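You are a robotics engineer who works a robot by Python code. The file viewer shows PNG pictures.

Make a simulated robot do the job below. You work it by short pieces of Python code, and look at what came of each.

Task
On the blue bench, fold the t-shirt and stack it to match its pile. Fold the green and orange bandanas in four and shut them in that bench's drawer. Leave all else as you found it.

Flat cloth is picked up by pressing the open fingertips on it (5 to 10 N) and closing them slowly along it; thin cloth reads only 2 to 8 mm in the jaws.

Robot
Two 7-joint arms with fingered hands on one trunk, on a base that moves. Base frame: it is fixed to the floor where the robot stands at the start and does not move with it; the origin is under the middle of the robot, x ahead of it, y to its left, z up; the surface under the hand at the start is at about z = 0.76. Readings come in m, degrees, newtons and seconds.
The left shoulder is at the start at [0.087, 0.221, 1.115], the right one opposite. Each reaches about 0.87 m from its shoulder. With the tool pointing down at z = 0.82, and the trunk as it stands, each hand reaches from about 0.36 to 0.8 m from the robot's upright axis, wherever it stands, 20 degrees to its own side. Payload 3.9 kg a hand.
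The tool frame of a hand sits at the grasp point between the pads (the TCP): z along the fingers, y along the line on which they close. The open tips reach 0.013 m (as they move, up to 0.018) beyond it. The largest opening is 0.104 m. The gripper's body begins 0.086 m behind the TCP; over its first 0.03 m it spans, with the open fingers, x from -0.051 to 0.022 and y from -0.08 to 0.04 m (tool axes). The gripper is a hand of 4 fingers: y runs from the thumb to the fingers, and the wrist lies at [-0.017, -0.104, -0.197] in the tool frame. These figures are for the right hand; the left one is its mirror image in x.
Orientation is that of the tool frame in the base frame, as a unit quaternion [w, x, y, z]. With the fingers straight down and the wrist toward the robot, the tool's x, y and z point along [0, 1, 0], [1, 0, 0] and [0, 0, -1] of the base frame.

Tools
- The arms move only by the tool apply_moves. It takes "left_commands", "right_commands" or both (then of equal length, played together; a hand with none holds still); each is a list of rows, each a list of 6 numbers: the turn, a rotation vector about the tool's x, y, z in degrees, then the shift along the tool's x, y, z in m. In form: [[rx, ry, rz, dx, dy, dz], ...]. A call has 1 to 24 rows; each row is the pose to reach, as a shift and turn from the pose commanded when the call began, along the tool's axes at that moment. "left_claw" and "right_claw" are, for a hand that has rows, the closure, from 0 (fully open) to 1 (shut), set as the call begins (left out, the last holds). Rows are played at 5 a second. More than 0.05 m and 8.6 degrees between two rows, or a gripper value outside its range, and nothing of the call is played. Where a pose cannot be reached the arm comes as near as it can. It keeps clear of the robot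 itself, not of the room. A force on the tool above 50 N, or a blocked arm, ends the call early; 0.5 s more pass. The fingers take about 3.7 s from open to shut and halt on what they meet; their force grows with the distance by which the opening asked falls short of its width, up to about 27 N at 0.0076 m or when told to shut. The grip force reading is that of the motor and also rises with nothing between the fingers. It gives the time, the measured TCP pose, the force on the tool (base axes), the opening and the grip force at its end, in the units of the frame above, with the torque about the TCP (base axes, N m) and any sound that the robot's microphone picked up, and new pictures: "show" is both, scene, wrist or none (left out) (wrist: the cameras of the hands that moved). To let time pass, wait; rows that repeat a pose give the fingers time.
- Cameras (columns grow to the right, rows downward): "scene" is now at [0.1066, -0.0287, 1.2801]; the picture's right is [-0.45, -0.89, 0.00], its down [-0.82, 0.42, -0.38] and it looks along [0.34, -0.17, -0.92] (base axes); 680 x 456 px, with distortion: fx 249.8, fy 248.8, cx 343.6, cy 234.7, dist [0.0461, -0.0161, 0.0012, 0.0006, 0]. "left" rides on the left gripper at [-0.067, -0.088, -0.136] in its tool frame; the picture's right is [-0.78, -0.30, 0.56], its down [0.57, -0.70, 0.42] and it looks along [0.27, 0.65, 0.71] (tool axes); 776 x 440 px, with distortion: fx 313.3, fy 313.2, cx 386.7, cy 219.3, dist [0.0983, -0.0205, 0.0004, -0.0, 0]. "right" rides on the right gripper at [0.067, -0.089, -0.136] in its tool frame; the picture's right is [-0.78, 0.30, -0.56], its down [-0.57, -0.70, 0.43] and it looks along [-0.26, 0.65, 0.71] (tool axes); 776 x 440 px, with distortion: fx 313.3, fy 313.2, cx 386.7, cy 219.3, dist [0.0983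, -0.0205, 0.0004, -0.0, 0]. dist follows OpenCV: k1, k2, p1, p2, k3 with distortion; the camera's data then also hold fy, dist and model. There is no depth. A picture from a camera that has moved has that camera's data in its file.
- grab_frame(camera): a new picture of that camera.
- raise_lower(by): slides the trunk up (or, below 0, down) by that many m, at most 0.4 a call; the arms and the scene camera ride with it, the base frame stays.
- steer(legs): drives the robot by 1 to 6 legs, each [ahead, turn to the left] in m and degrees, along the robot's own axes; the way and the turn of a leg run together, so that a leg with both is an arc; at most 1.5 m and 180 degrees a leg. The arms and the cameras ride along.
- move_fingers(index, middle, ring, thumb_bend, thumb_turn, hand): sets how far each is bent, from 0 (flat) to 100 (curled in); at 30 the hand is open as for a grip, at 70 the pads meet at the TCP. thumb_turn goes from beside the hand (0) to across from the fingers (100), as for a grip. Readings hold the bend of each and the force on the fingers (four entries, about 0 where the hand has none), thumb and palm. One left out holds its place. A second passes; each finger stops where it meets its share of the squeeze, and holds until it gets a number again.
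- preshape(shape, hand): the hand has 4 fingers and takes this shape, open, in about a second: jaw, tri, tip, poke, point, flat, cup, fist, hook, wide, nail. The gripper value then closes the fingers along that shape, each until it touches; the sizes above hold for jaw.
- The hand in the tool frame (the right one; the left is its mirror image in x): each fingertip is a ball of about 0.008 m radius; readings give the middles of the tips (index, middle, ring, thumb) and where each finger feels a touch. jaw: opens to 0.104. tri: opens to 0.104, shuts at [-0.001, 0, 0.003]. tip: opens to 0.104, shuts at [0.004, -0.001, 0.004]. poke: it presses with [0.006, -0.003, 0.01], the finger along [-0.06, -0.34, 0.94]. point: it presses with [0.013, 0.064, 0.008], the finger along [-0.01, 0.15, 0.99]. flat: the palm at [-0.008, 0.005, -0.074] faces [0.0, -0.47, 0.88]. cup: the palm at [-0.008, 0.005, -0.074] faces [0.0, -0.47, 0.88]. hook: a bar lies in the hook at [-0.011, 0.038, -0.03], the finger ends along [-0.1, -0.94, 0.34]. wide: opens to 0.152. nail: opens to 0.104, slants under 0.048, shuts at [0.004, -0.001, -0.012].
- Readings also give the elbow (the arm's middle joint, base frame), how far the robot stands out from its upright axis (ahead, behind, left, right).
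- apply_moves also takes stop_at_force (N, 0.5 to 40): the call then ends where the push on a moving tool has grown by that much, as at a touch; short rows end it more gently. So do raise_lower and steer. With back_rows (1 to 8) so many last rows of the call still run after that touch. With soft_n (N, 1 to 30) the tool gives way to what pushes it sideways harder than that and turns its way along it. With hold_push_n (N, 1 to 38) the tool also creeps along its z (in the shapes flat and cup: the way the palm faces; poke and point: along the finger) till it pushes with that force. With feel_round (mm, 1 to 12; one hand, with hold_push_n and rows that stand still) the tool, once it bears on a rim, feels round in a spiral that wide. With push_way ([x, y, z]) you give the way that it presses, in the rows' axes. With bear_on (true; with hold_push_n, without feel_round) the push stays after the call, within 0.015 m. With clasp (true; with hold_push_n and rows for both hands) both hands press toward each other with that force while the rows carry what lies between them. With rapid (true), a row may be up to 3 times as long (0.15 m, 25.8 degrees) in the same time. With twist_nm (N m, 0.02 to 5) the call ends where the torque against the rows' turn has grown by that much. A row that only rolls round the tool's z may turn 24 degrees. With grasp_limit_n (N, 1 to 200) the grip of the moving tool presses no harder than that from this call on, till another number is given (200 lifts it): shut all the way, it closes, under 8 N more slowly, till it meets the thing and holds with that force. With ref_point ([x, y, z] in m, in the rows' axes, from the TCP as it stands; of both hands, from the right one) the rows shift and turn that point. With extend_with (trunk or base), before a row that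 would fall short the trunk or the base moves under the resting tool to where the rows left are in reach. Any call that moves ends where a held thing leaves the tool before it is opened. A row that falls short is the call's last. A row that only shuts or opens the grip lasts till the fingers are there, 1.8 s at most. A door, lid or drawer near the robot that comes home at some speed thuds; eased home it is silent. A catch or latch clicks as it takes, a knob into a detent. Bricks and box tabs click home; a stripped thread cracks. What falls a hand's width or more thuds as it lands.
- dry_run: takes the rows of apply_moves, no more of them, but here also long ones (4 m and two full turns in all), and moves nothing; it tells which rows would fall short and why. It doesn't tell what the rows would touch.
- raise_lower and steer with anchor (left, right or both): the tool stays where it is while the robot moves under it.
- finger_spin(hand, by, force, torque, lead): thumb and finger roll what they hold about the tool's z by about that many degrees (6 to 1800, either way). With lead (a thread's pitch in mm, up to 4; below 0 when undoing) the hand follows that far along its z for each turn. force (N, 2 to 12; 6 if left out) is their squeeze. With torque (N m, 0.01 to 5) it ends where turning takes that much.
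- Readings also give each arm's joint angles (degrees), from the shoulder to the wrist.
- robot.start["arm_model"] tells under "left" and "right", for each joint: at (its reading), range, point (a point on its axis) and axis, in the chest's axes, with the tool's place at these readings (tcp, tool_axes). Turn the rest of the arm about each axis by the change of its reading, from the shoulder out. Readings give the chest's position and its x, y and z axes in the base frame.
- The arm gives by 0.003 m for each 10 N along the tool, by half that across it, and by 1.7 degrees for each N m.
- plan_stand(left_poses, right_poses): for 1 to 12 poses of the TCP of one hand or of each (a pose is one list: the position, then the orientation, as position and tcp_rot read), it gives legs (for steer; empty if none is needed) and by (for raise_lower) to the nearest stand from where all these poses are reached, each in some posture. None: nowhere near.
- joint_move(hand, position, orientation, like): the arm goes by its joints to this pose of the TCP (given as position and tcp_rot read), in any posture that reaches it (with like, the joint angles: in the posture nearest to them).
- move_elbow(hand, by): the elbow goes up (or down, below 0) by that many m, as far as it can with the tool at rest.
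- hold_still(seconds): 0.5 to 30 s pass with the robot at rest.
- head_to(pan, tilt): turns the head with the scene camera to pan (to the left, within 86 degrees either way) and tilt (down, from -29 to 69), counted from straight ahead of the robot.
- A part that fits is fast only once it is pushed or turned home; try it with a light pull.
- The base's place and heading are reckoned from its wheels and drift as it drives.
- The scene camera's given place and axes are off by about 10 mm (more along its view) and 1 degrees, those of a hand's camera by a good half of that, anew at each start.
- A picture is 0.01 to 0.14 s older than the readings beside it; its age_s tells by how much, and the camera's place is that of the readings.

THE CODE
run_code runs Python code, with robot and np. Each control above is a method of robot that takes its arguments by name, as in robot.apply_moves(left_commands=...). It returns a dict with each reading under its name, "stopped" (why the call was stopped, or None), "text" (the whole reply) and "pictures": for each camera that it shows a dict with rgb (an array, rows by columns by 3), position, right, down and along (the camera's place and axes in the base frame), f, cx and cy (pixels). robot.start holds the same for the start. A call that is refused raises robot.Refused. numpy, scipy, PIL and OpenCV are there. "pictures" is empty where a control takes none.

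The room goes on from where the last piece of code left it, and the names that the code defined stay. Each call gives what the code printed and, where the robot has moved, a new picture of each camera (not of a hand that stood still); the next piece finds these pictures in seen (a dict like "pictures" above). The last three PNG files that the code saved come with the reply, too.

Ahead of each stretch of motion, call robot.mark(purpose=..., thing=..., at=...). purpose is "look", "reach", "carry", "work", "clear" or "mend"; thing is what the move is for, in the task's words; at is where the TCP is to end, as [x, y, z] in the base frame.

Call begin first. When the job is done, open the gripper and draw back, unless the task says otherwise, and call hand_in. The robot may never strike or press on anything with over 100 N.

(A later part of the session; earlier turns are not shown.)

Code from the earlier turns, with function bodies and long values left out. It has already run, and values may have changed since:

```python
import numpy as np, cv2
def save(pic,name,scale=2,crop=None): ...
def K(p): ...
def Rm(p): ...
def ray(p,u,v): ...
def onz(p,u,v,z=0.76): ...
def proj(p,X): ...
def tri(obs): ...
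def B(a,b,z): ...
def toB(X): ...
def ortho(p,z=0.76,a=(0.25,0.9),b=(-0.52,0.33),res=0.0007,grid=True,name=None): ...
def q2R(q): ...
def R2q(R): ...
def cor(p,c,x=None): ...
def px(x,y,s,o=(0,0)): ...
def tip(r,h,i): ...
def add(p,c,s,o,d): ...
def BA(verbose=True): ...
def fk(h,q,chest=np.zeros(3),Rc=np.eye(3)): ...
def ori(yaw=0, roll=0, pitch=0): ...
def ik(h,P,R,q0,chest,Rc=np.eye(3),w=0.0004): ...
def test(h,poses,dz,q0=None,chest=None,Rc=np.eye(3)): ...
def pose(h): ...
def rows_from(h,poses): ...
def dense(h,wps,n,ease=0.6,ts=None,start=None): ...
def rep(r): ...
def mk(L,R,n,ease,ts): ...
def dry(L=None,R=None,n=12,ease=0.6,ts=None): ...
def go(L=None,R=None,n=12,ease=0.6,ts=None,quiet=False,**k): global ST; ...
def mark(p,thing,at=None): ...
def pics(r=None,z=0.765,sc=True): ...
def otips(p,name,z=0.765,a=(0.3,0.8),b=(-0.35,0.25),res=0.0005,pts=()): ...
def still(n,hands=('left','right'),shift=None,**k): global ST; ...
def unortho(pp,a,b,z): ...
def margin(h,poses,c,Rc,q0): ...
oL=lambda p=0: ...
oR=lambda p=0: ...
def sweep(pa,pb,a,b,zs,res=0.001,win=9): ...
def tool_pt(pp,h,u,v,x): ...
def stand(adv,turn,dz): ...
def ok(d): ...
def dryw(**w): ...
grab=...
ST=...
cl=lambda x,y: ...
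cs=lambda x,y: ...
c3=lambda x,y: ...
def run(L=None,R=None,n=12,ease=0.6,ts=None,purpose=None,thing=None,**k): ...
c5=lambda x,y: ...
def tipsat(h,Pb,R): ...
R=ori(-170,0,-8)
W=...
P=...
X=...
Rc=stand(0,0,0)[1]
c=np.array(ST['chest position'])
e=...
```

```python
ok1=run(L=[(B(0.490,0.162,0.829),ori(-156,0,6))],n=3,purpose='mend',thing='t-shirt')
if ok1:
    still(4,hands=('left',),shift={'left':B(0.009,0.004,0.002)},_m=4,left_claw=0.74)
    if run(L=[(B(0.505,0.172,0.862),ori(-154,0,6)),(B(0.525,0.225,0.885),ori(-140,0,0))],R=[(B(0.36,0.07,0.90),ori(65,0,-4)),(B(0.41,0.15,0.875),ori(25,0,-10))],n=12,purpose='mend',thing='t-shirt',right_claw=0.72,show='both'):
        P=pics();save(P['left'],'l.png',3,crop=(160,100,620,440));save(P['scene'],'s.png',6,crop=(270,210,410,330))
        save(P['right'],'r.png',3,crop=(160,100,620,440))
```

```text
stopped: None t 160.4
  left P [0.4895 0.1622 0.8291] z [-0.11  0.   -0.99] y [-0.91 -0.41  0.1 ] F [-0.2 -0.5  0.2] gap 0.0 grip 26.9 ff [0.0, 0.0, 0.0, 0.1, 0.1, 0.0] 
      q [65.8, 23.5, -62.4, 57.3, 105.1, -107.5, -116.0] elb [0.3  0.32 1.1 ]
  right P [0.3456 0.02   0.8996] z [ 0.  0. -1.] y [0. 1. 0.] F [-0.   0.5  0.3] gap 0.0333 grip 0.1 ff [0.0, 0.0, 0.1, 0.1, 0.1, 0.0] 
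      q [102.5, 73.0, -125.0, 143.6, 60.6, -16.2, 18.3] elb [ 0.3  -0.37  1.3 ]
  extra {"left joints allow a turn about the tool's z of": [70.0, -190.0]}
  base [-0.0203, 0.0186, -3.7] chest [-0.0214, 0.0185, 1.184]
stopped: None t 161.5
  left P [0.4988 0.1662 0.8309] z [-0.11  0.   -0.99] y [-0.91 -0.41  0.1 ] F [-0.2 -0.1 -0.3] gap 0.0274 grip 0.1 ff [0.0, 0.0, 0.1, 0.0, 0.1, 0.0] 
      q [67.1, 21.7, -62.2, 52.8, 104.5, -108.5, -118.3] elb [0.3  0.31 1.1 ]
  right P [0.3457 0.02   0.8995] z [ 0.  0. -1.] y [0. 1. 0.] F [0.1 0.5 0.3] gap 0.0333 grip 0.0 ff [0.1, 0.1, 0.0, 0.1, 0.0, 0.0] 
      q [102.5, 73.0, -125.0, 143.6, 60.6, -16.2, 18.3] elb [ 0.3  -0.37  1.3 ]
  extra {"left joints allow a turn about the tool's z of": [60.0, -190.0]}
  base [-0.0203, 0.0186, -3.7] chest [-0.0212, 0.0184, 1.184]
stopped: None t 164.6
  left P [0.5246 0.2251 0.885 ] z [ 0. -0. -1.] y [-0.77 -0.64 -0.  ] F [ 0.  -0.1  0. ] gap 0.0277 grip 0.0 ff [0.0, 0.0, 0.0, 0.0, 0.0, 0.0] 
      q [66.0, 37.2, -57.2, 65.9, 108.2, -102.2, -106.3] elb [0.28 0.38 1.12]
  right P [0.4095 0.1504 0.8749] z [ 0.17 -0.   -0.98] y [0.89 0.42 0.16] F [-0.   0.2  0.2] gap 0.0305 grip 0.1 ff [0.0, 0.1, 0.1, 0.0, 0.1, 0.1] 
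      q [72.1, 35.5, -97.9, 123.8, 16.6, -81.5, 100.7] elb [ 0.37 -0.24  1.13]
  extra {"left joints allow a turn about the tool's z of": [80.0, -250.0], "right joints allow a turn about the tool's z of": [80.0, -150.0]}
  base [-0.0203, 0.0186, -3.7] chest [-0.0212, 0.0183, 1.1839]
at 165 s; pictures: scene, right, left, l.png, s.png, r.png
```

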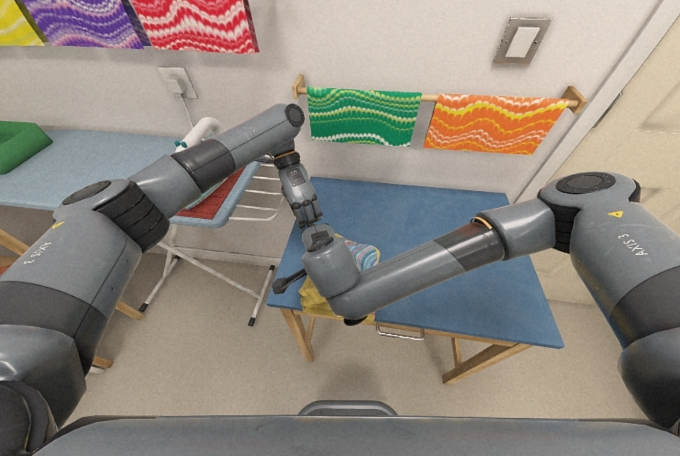

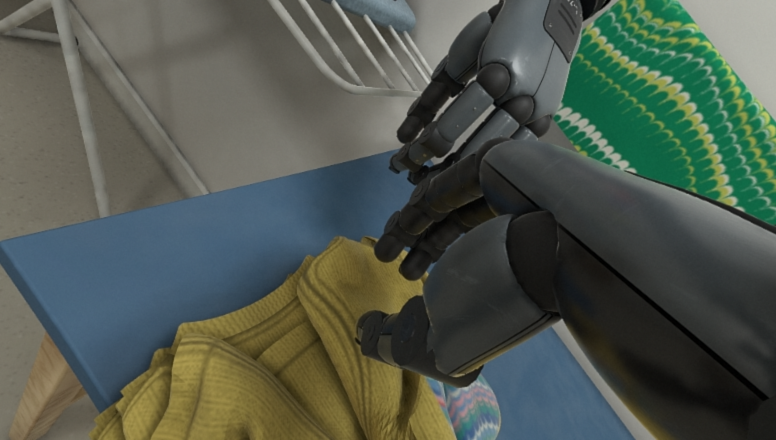

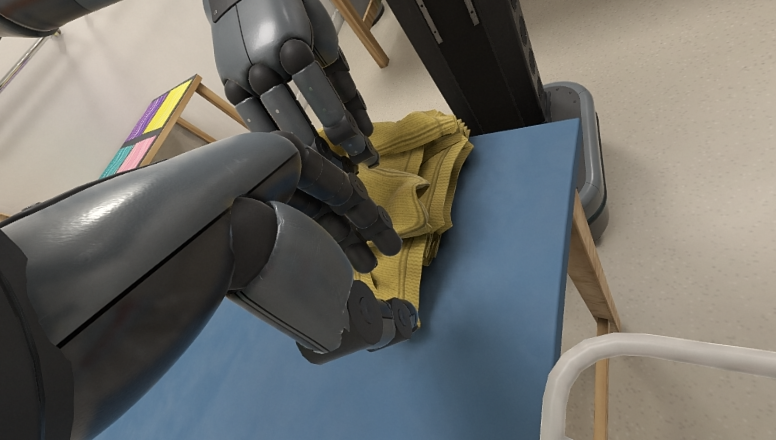

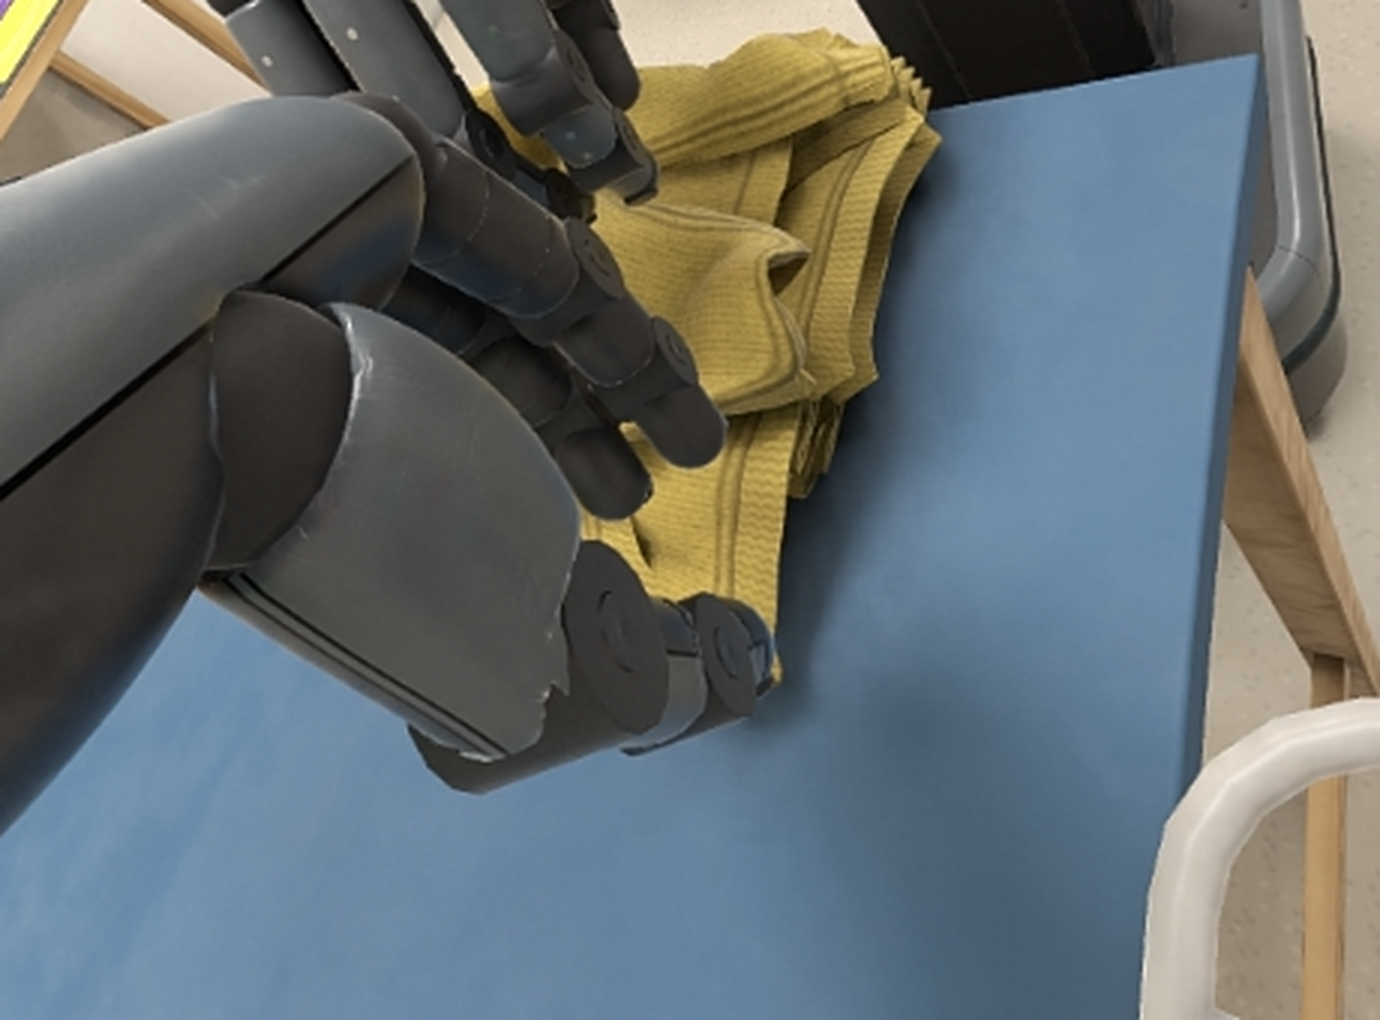

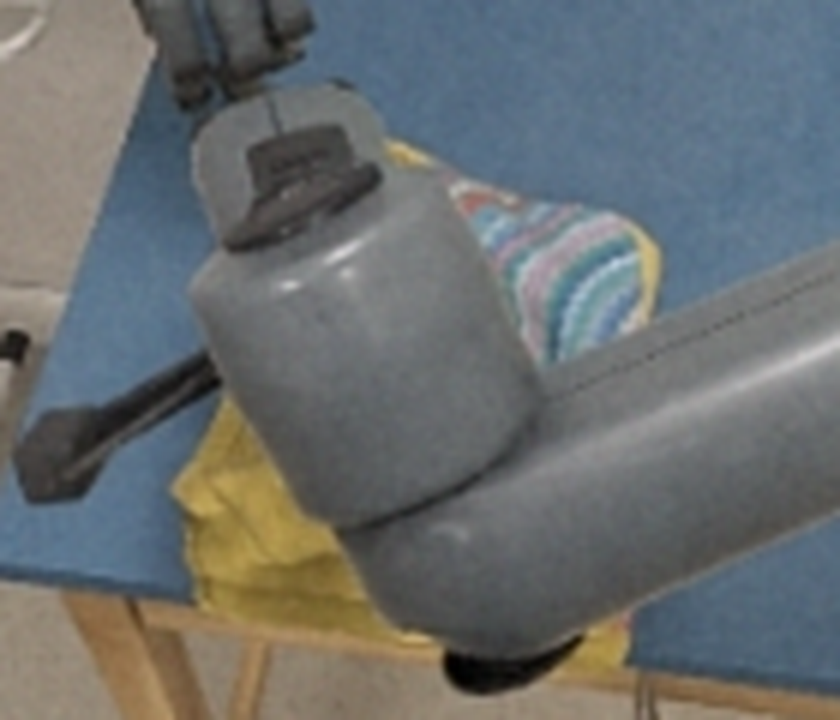

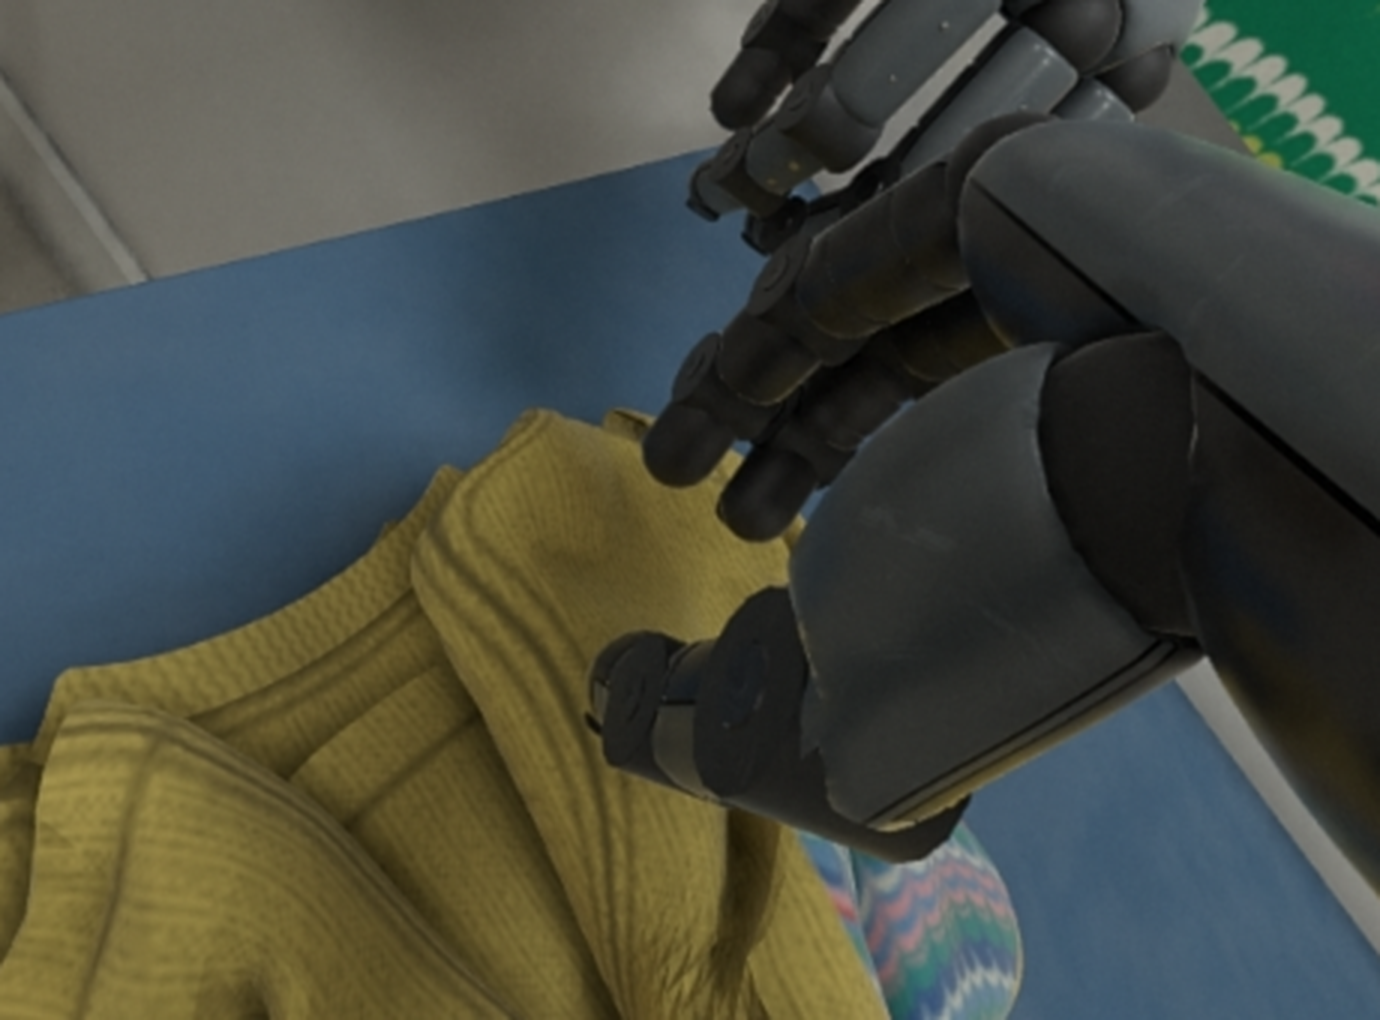

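```python
o=(160,100)
for nm,l,r in [('corner',(770,258),(535,410)),('corner2',(770,258),(450,490)),('flap',(808,252),(413,565)),('collar bump',(812,385),(612,412)),('collar bump',(812,385),(535,410)),('hem near',(892,70),(68,715))]:
    X,e=tri([(P['left'],*px(*l,3,o)),(P['right'],*px(*r,3,o))]);print(nm,toB(X).round(3),np.round(e,4))
otips(P['right'],'o.png',z=0.82,a=(0.30,0.54),b=(0.03,0.26),res=0.00025)
otips(P['left'],'o2.png',z=0.82,a=(0.30,0.54),b=(0.03,0.26),res=0.00025)
```

```text
corner [0.435 0.194 0.838] [0.0011 0.0011]
corner2 [0.422 0.186 0.819] [0.0043 0.0043]
flap [0.411 0.181 0.802] [0.0011 0.0011]
collar bump [0.468 0.194 0.82 ] [0.0121 0.0121]
collar bump [0.462 0.198 0.81 ] [0.0025 0.0025]
hem near [0.343 0.193 0.801] [0.0023 0.0023]
at 165 s; pictures: o.png, o2.png
```

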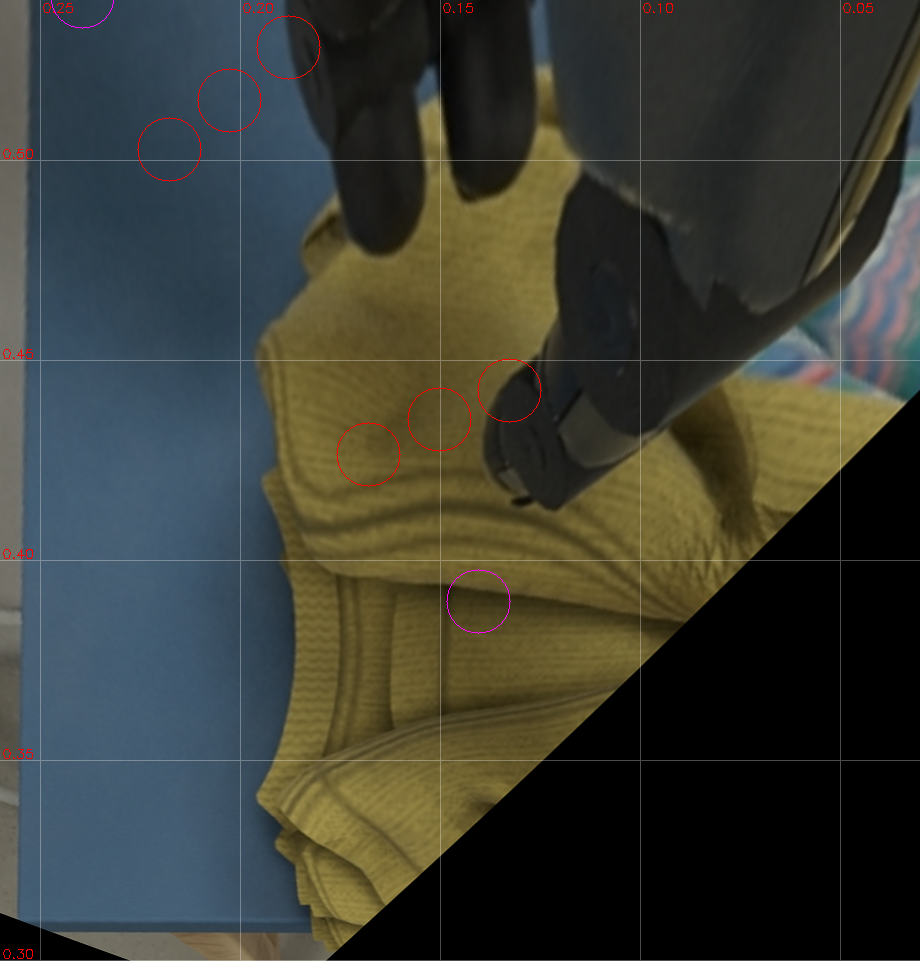

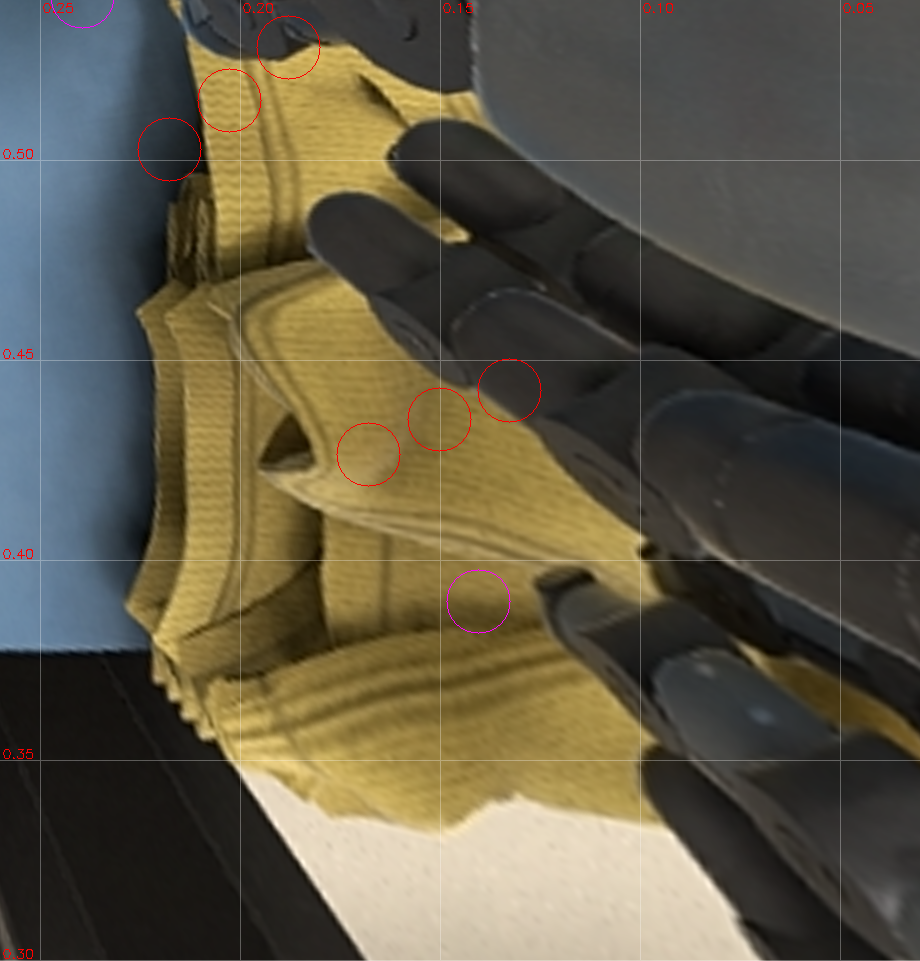

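```python
R=ori(14,0,-6)
print(np.round(tipsat('right',(0.436,0.173,0.825),R),3))
if run(R=[(B(0.430,0.170,0.855),ori(16,0,-7)),(B(0.436,0.173,0.825),R)],n=7,purpose='mend',thing='t-shirt',show='both'):
    P=pics();save(P['right'],'r0.png',3,crop=(160,100,620,440))
    still(7,hands=('right',),right_claw=1.0,show='both')
    P=pics();save(P['right'],'r.png',3,crop=(160,100,620,440))
    Q=grab('left');save(Q['left'],'l.png',4,crop=(260,80,560,350))
```

```text
[[0.456 0.187 0.823]
 [0.461 0.168 0.824]
 [0.465 0.149 0.829]
 [0.414 0.167 0.82 ]]
stopped: None t 166.3
  left P [0.5246 0.2252 0.8849] z [ 0.01 -0.   -1.  ] y [-0.77 -0.64 -0.  ] F [0.1 0.  0. ] gap 0.0277 grip 0.0 ff [0.0, 0.0, 0.0, 0.1, 0.0, 0.0] 
      q [66.0, 37.2, -57.2, 65.9, 108.2, -102.2, -106.3] elb [0.28 0.38 1.12]
  right P [0.436  0.1727 0.8244] z [ 0.1   0.   -0.99] y [0.96 0.24 0.1 ] F [0.2 0.2 0.8] gap 0.0305 grip 0.0 ff [0.0, 0.0, 0.0, 0.0, 0.0, 0.1] 
      q [68.1, 26.9, -96.8, 109.5, 19.8, -81.0, 106.5] elb [ 0.37 -0.2   1.1 ]
  extra {"right joints allow a turn about the tool's z of": [80.0, -150.0]}
  base [-0.0203, 0.0186, -3.7] chest [-0.0211, 0.0185, 1.1838]
stopped: None t 170.0
  left P [0.5245 0.2252 0.885 ] z [ 0.01 -0.   -1.  ] y [-0.77 -0.64 -0.  ] F [ 0.  -0.1  0.1] gap 0.0277 grip 0.0 ff [0.0, 0.0, 0.0, 0.1, 0.0, 0.0] 
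      q [66.0, 37.2, -57.2, 65.9, 108.2, -102.2, -106.3] elb [0.28 0.38 1.12]
  right P [0.4359 0.1729 0.8249] z [ 0.1   0.   -0.99] y [0.96 0.25 0.1 ] F [-0.1  0.4  0.7] gap 0.0 grip 26.5 ff [0.1, 0.0, 0.0, 0.1, 0.0, 0.0] 
      q [68.2, 27.0, -96.8, 109.5, 19.8, -81.1, 106.5] elb [ 0.37 -0.2   1.1 ]
  extra {'left_mean force': [0.03, -0.04, 0.07], 'right_mean force': [0.13, 0.27, 0.71], "right joints allow a turn about the tool's z of": [80.0, -150.0]}
  base [-0.0203, 0.0186, -3.7] chest [-0.0212, 0.0186, 1.1838]
at 170 s; pictures: scene, right, r0.png, r.png, l.png
```

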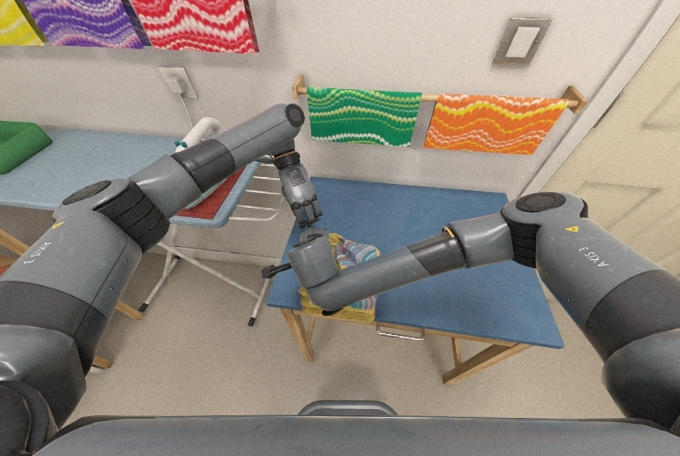

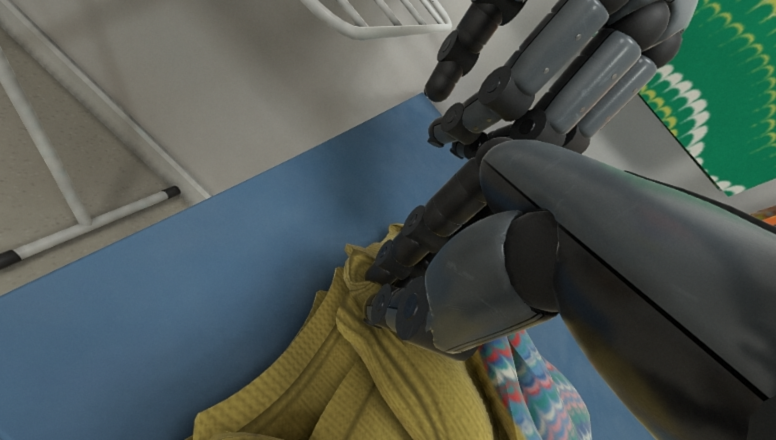

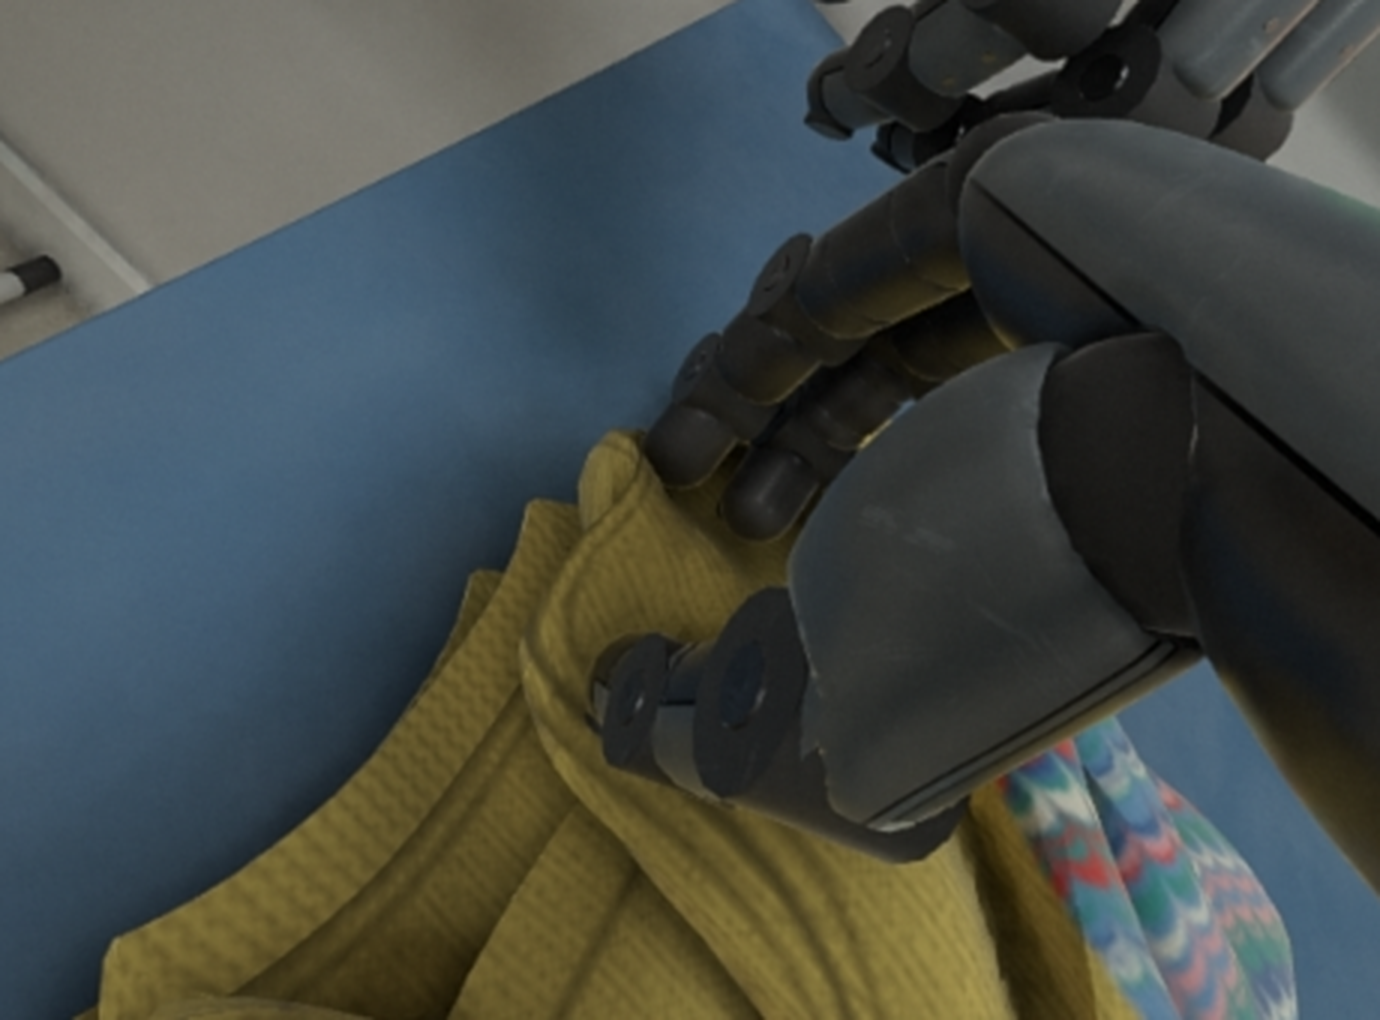

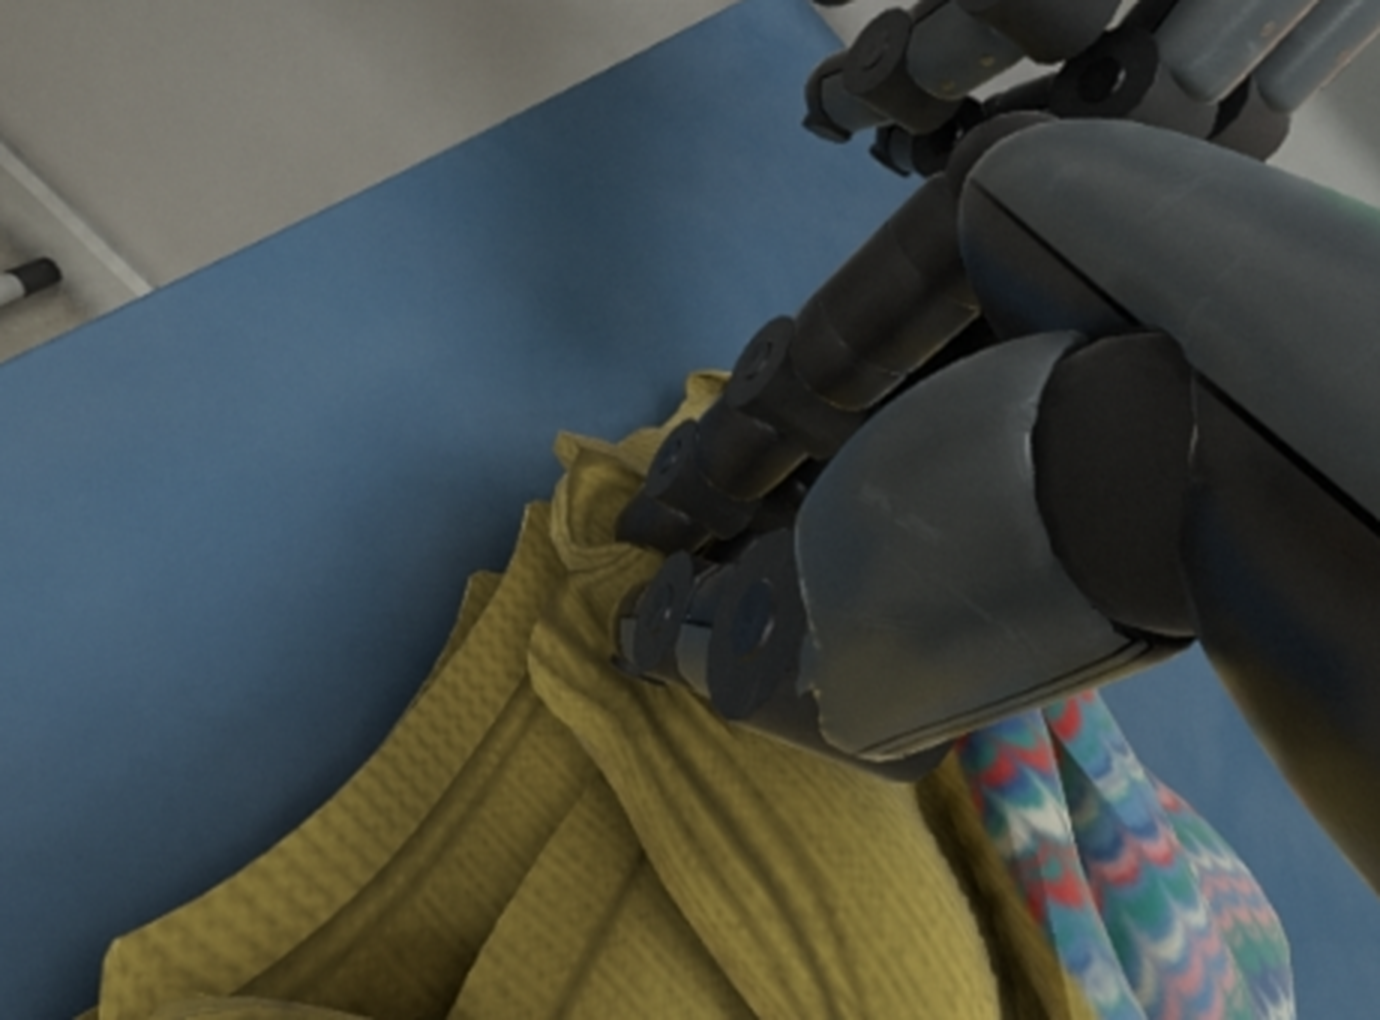

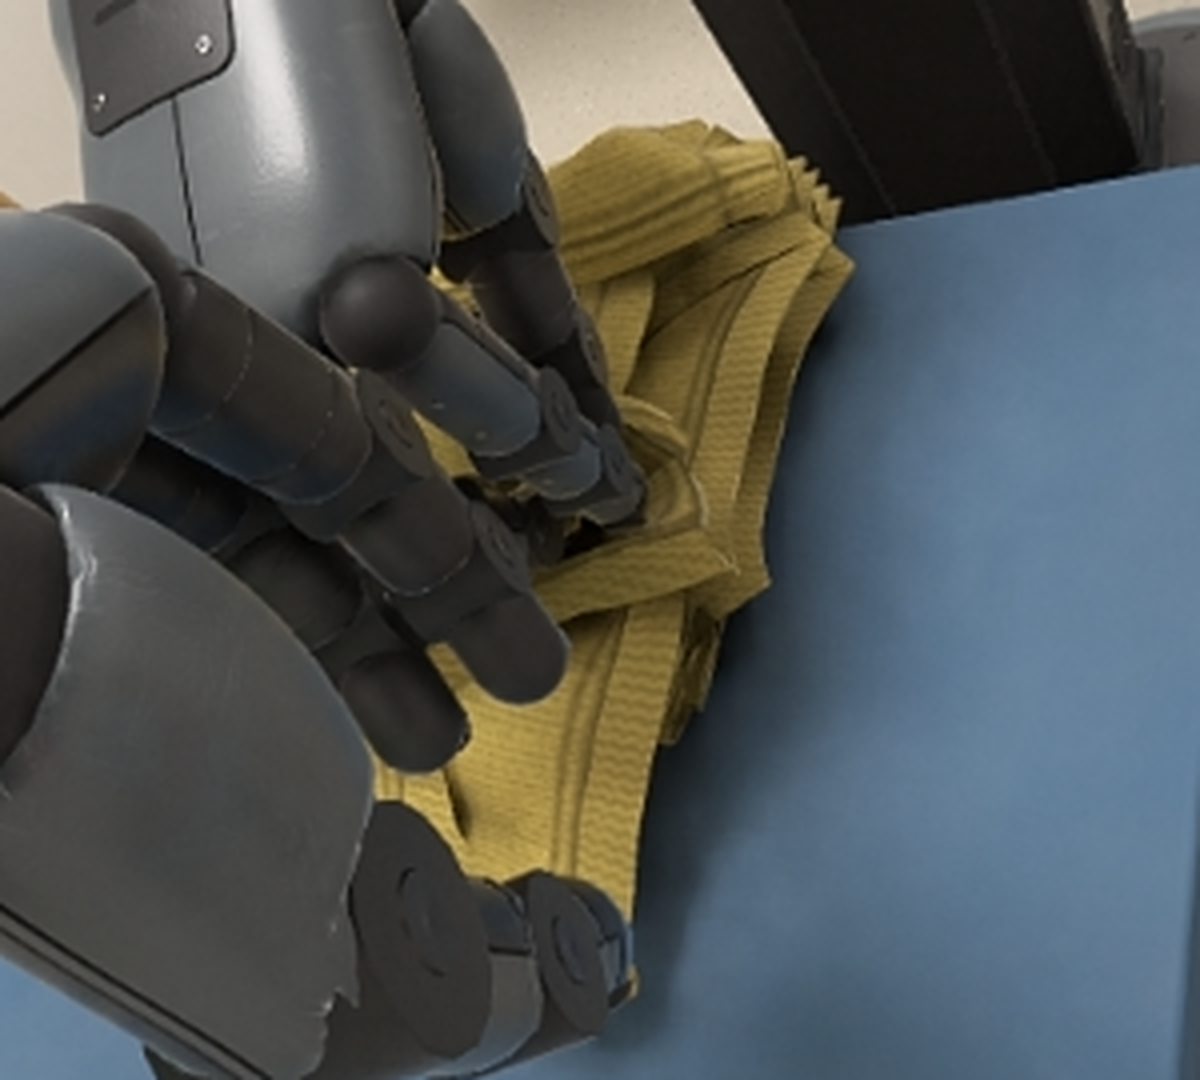

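```python
if run(R=[(B(0.42,0.171,0.848),ori(12,0,-6)),(B(0.38,0.168,0.856),ori(10,0,-6)),(B(0.345,0.166,0.85),ori(10,0,-6))],n=10,purpose='mend',thing='t-shirt',show='both'):
    P=pics();save(P['right'],'r.png',2);save(P['scene'],'s.png',6,crop=(270,210,410,330))
    Q=grab('left');save(Q['left'],'l.png',4,crop=(220,60,560,350))
```

```text
stopped: None t 172.8
  left P [0.5246 0.2253 0.8849] z [ 0.01 -0.   -1.  ] y [-0.77 -0.64 -0.  ] F [0.2 0.  0.1] gap 0.0277 grip 0.1 ff [0.1, 0.0, 0.0, 0.0, 0.0, 0.0] 
      q [66.0, 37.2, -57.2, 65.9, 108.2, -102.2, -106.3] elb [0.28 0.38 1.12]
  right P [0.345  0.1656 0.8494] z [ 0.1  -0.01 -0.99] y [0.98 0.17 0.1 ] F [0.2 0.1 0.4] gap 0.0 grip 27.4 ff [0.0, 0.1, 0.0, 0.0, 0.1, 0.0] 
      q [66.5, 22.5, -97.8, 121.5, 19.3, -99.2, 115.8] elb [ 0.36 -0.19  1.08]
  extra {"right joints allow a turn about the tool's z of": [50.0, -140.0]}
  base [-0.0203, 0.0186, -3.7] chest [-0.021, 0.0188, 1.1834]
at 173 s; pictures: scene, right, r.png, s.png, l.png
```

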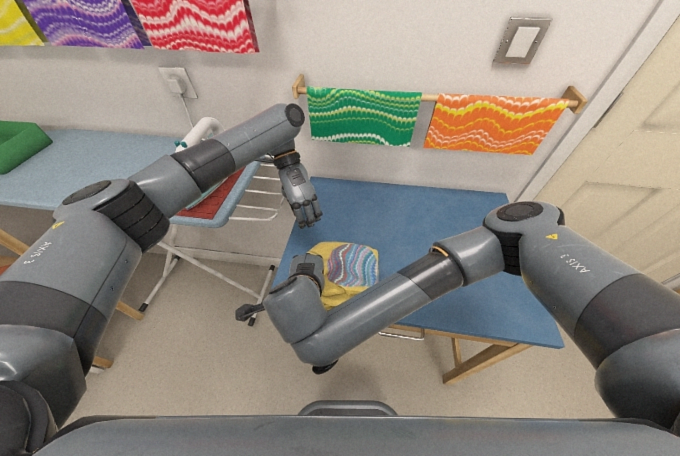

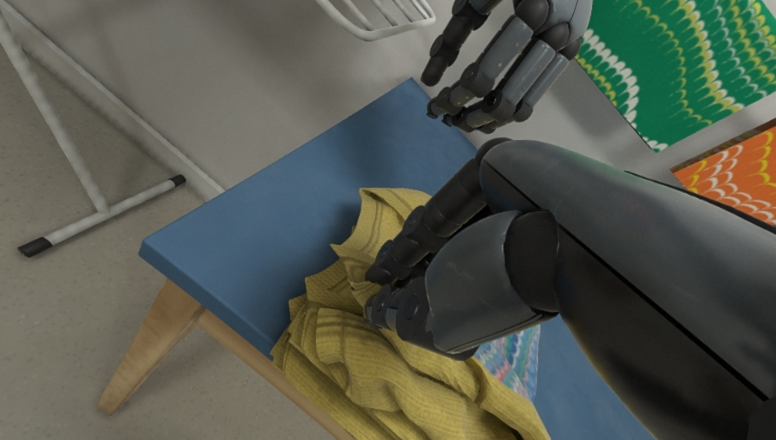

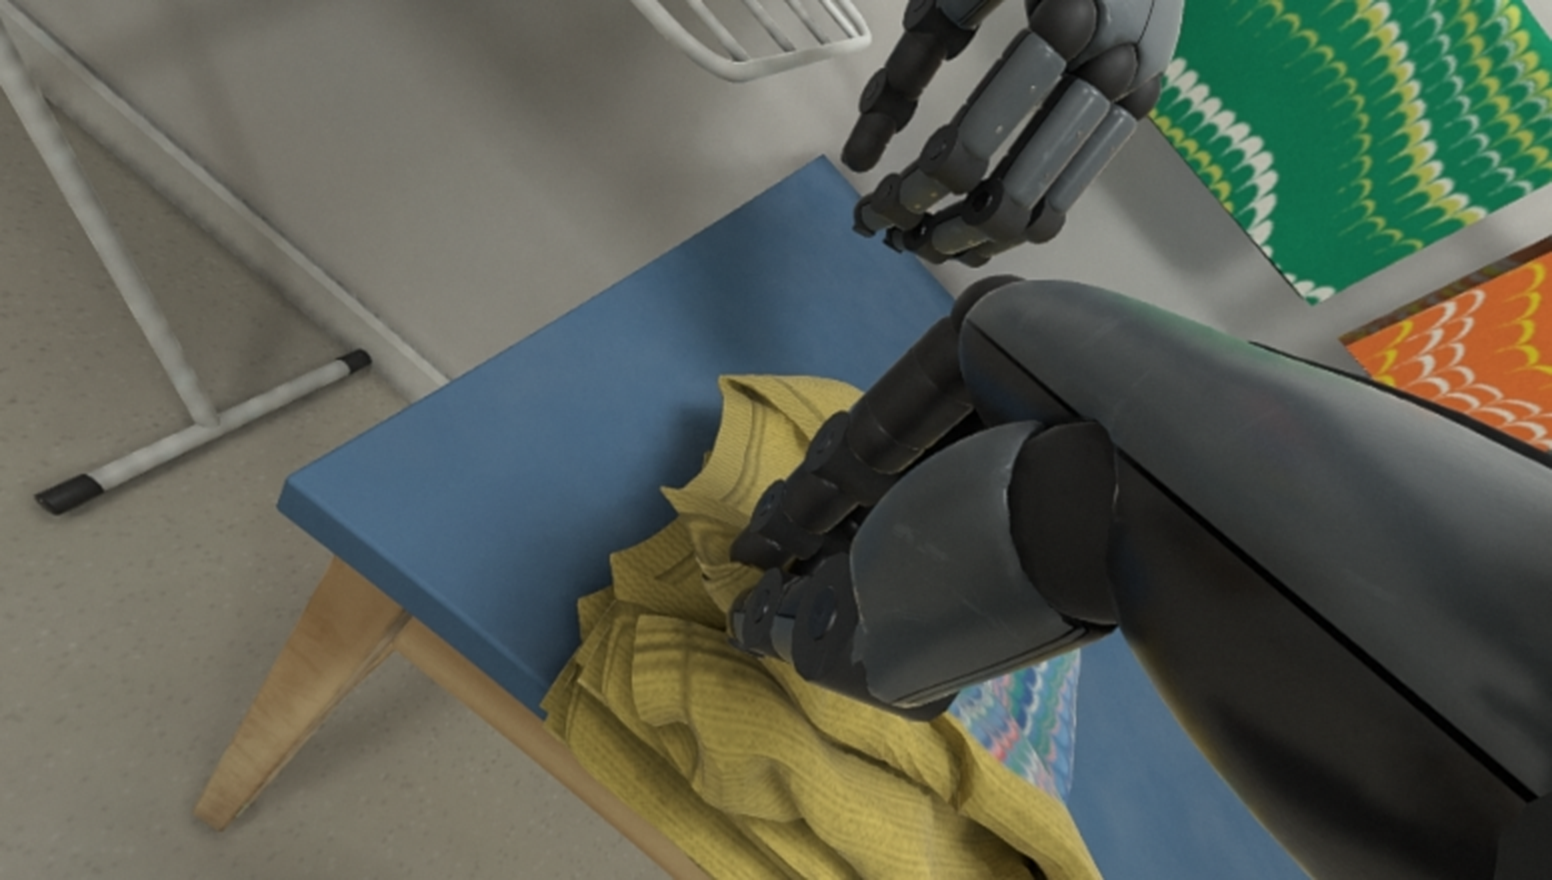

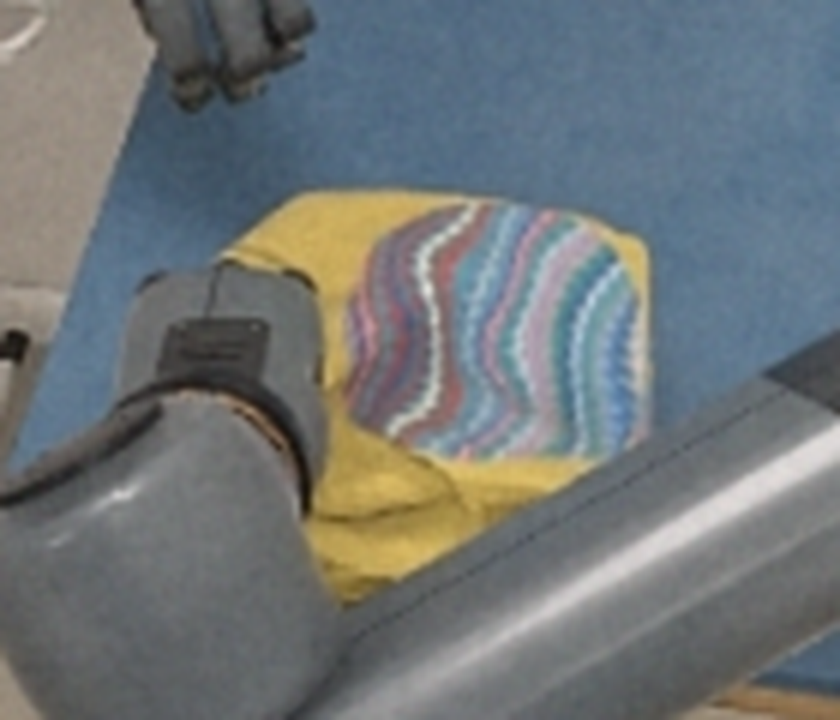

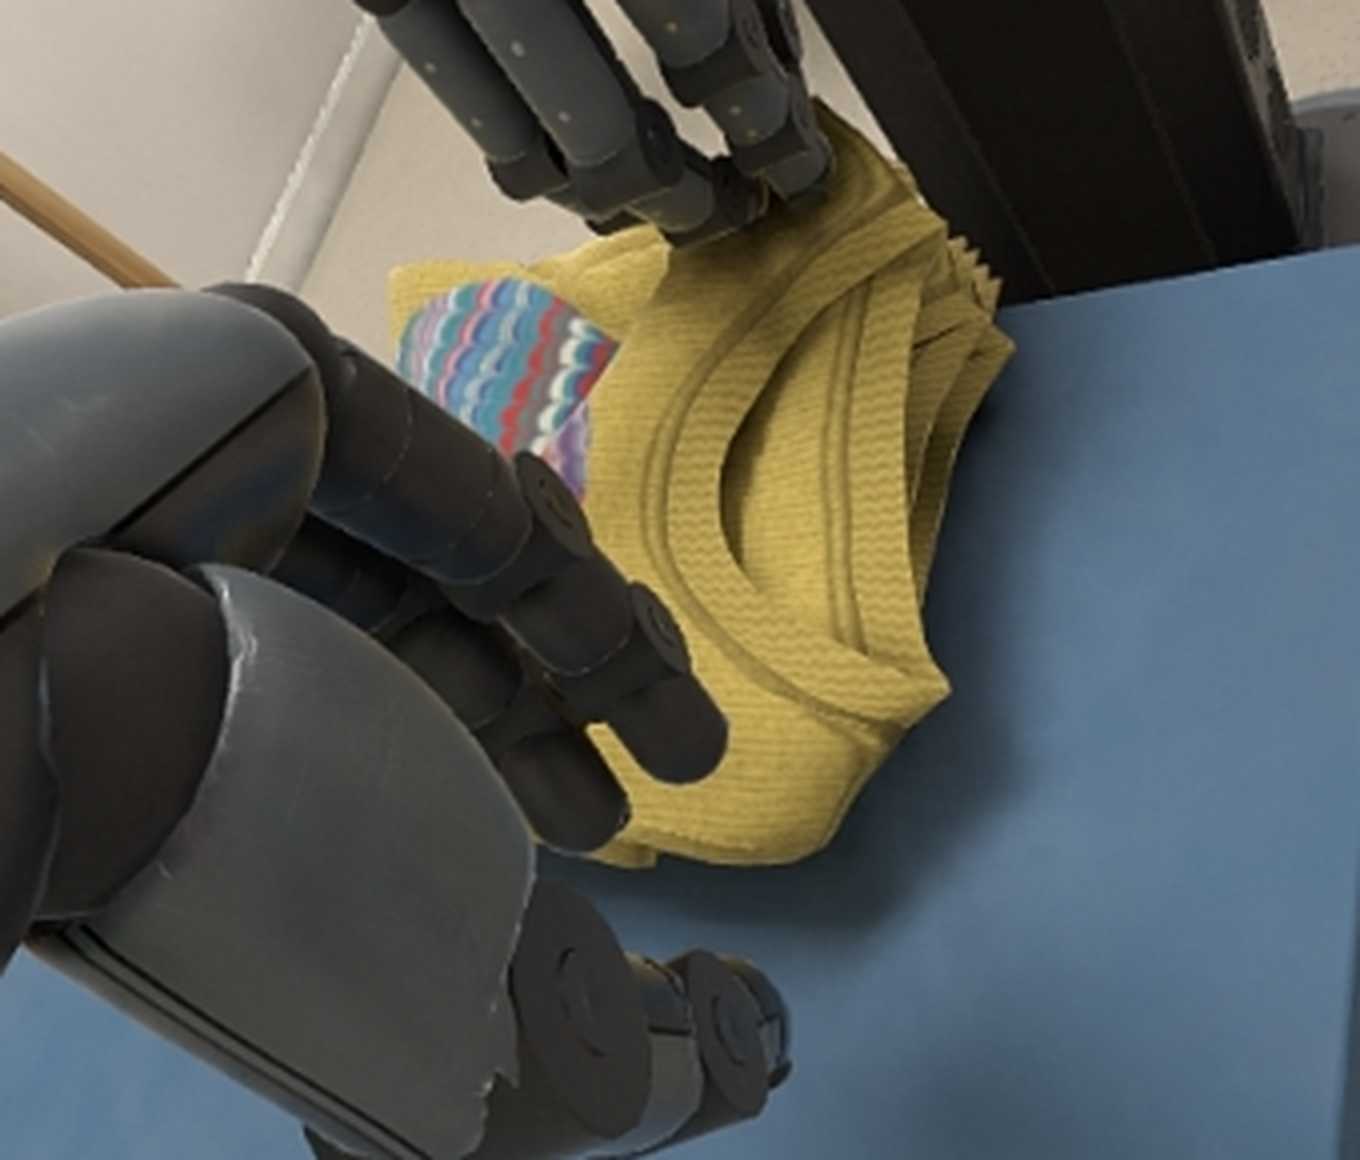

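```python
S=P['scene'];Lc=Q['left'];Rc_=P['right']
so=(270,210);lo=(220,60)
for nm,obs in [('far collar pt',[(Lc,*px(950,690,4,lo)),(Rc_,*px(722,376,2))]),
               ('near collar pt',[(Lc,*px(947,228,4,lo)),(Rc_,*px(662,488,2))]),
               ('far sh corner',[(Lc,*px(825,850,4,lo)),(S,*px(303,193,6,so))]),
               ('far sh corner',[(Lc,*px(825,850,4,lo)),(Rc_,*px(840,380,2))]),
               ('pile near collar pt',[(Lc,*px(998,322,4,lo)),(Rc_,*px(610,556,2))]),
               ('near nose',[(Lc,*px(390,270,4,lo)),(Rc_,*px(1075,830,2))])]:
    X,e=tri(obs);print(nm,toB(X).round(3),np.round(e,4))
otips(S,'o.png',z=0.825,a=(0.28,0.56),b=(-0.05,0.26),res=0.0003)
otips(Lc,'o2.png',z=0.825,a=(0.28,0.56),b=(-0.05,0.26),res=0.0003)
otips(Rc_,'o3.png',z=0.815,a=(0.28,0.56),b=(-0.05,0.26),res=0.0003)
```

```text
far collar pt [0.456 0.214 0.791] [0.0022 0.0022]
near collar pt [0.357 0.206 0.825] [0.0025 0.0025]
far sh corner [0.504 0.183 0.794] [0.0153 0.0153]
far sh corner [0.497 0.182 0.8  ] [0.016 0.016]
pile near collar pt [0.353 0.201 0.785] [0.0032 0.0032]
near nose [0.354 0.043 0.85 ] [0.0021 0.0021]
at 173 s; pictures: o.png, o2.png, o3.png
```

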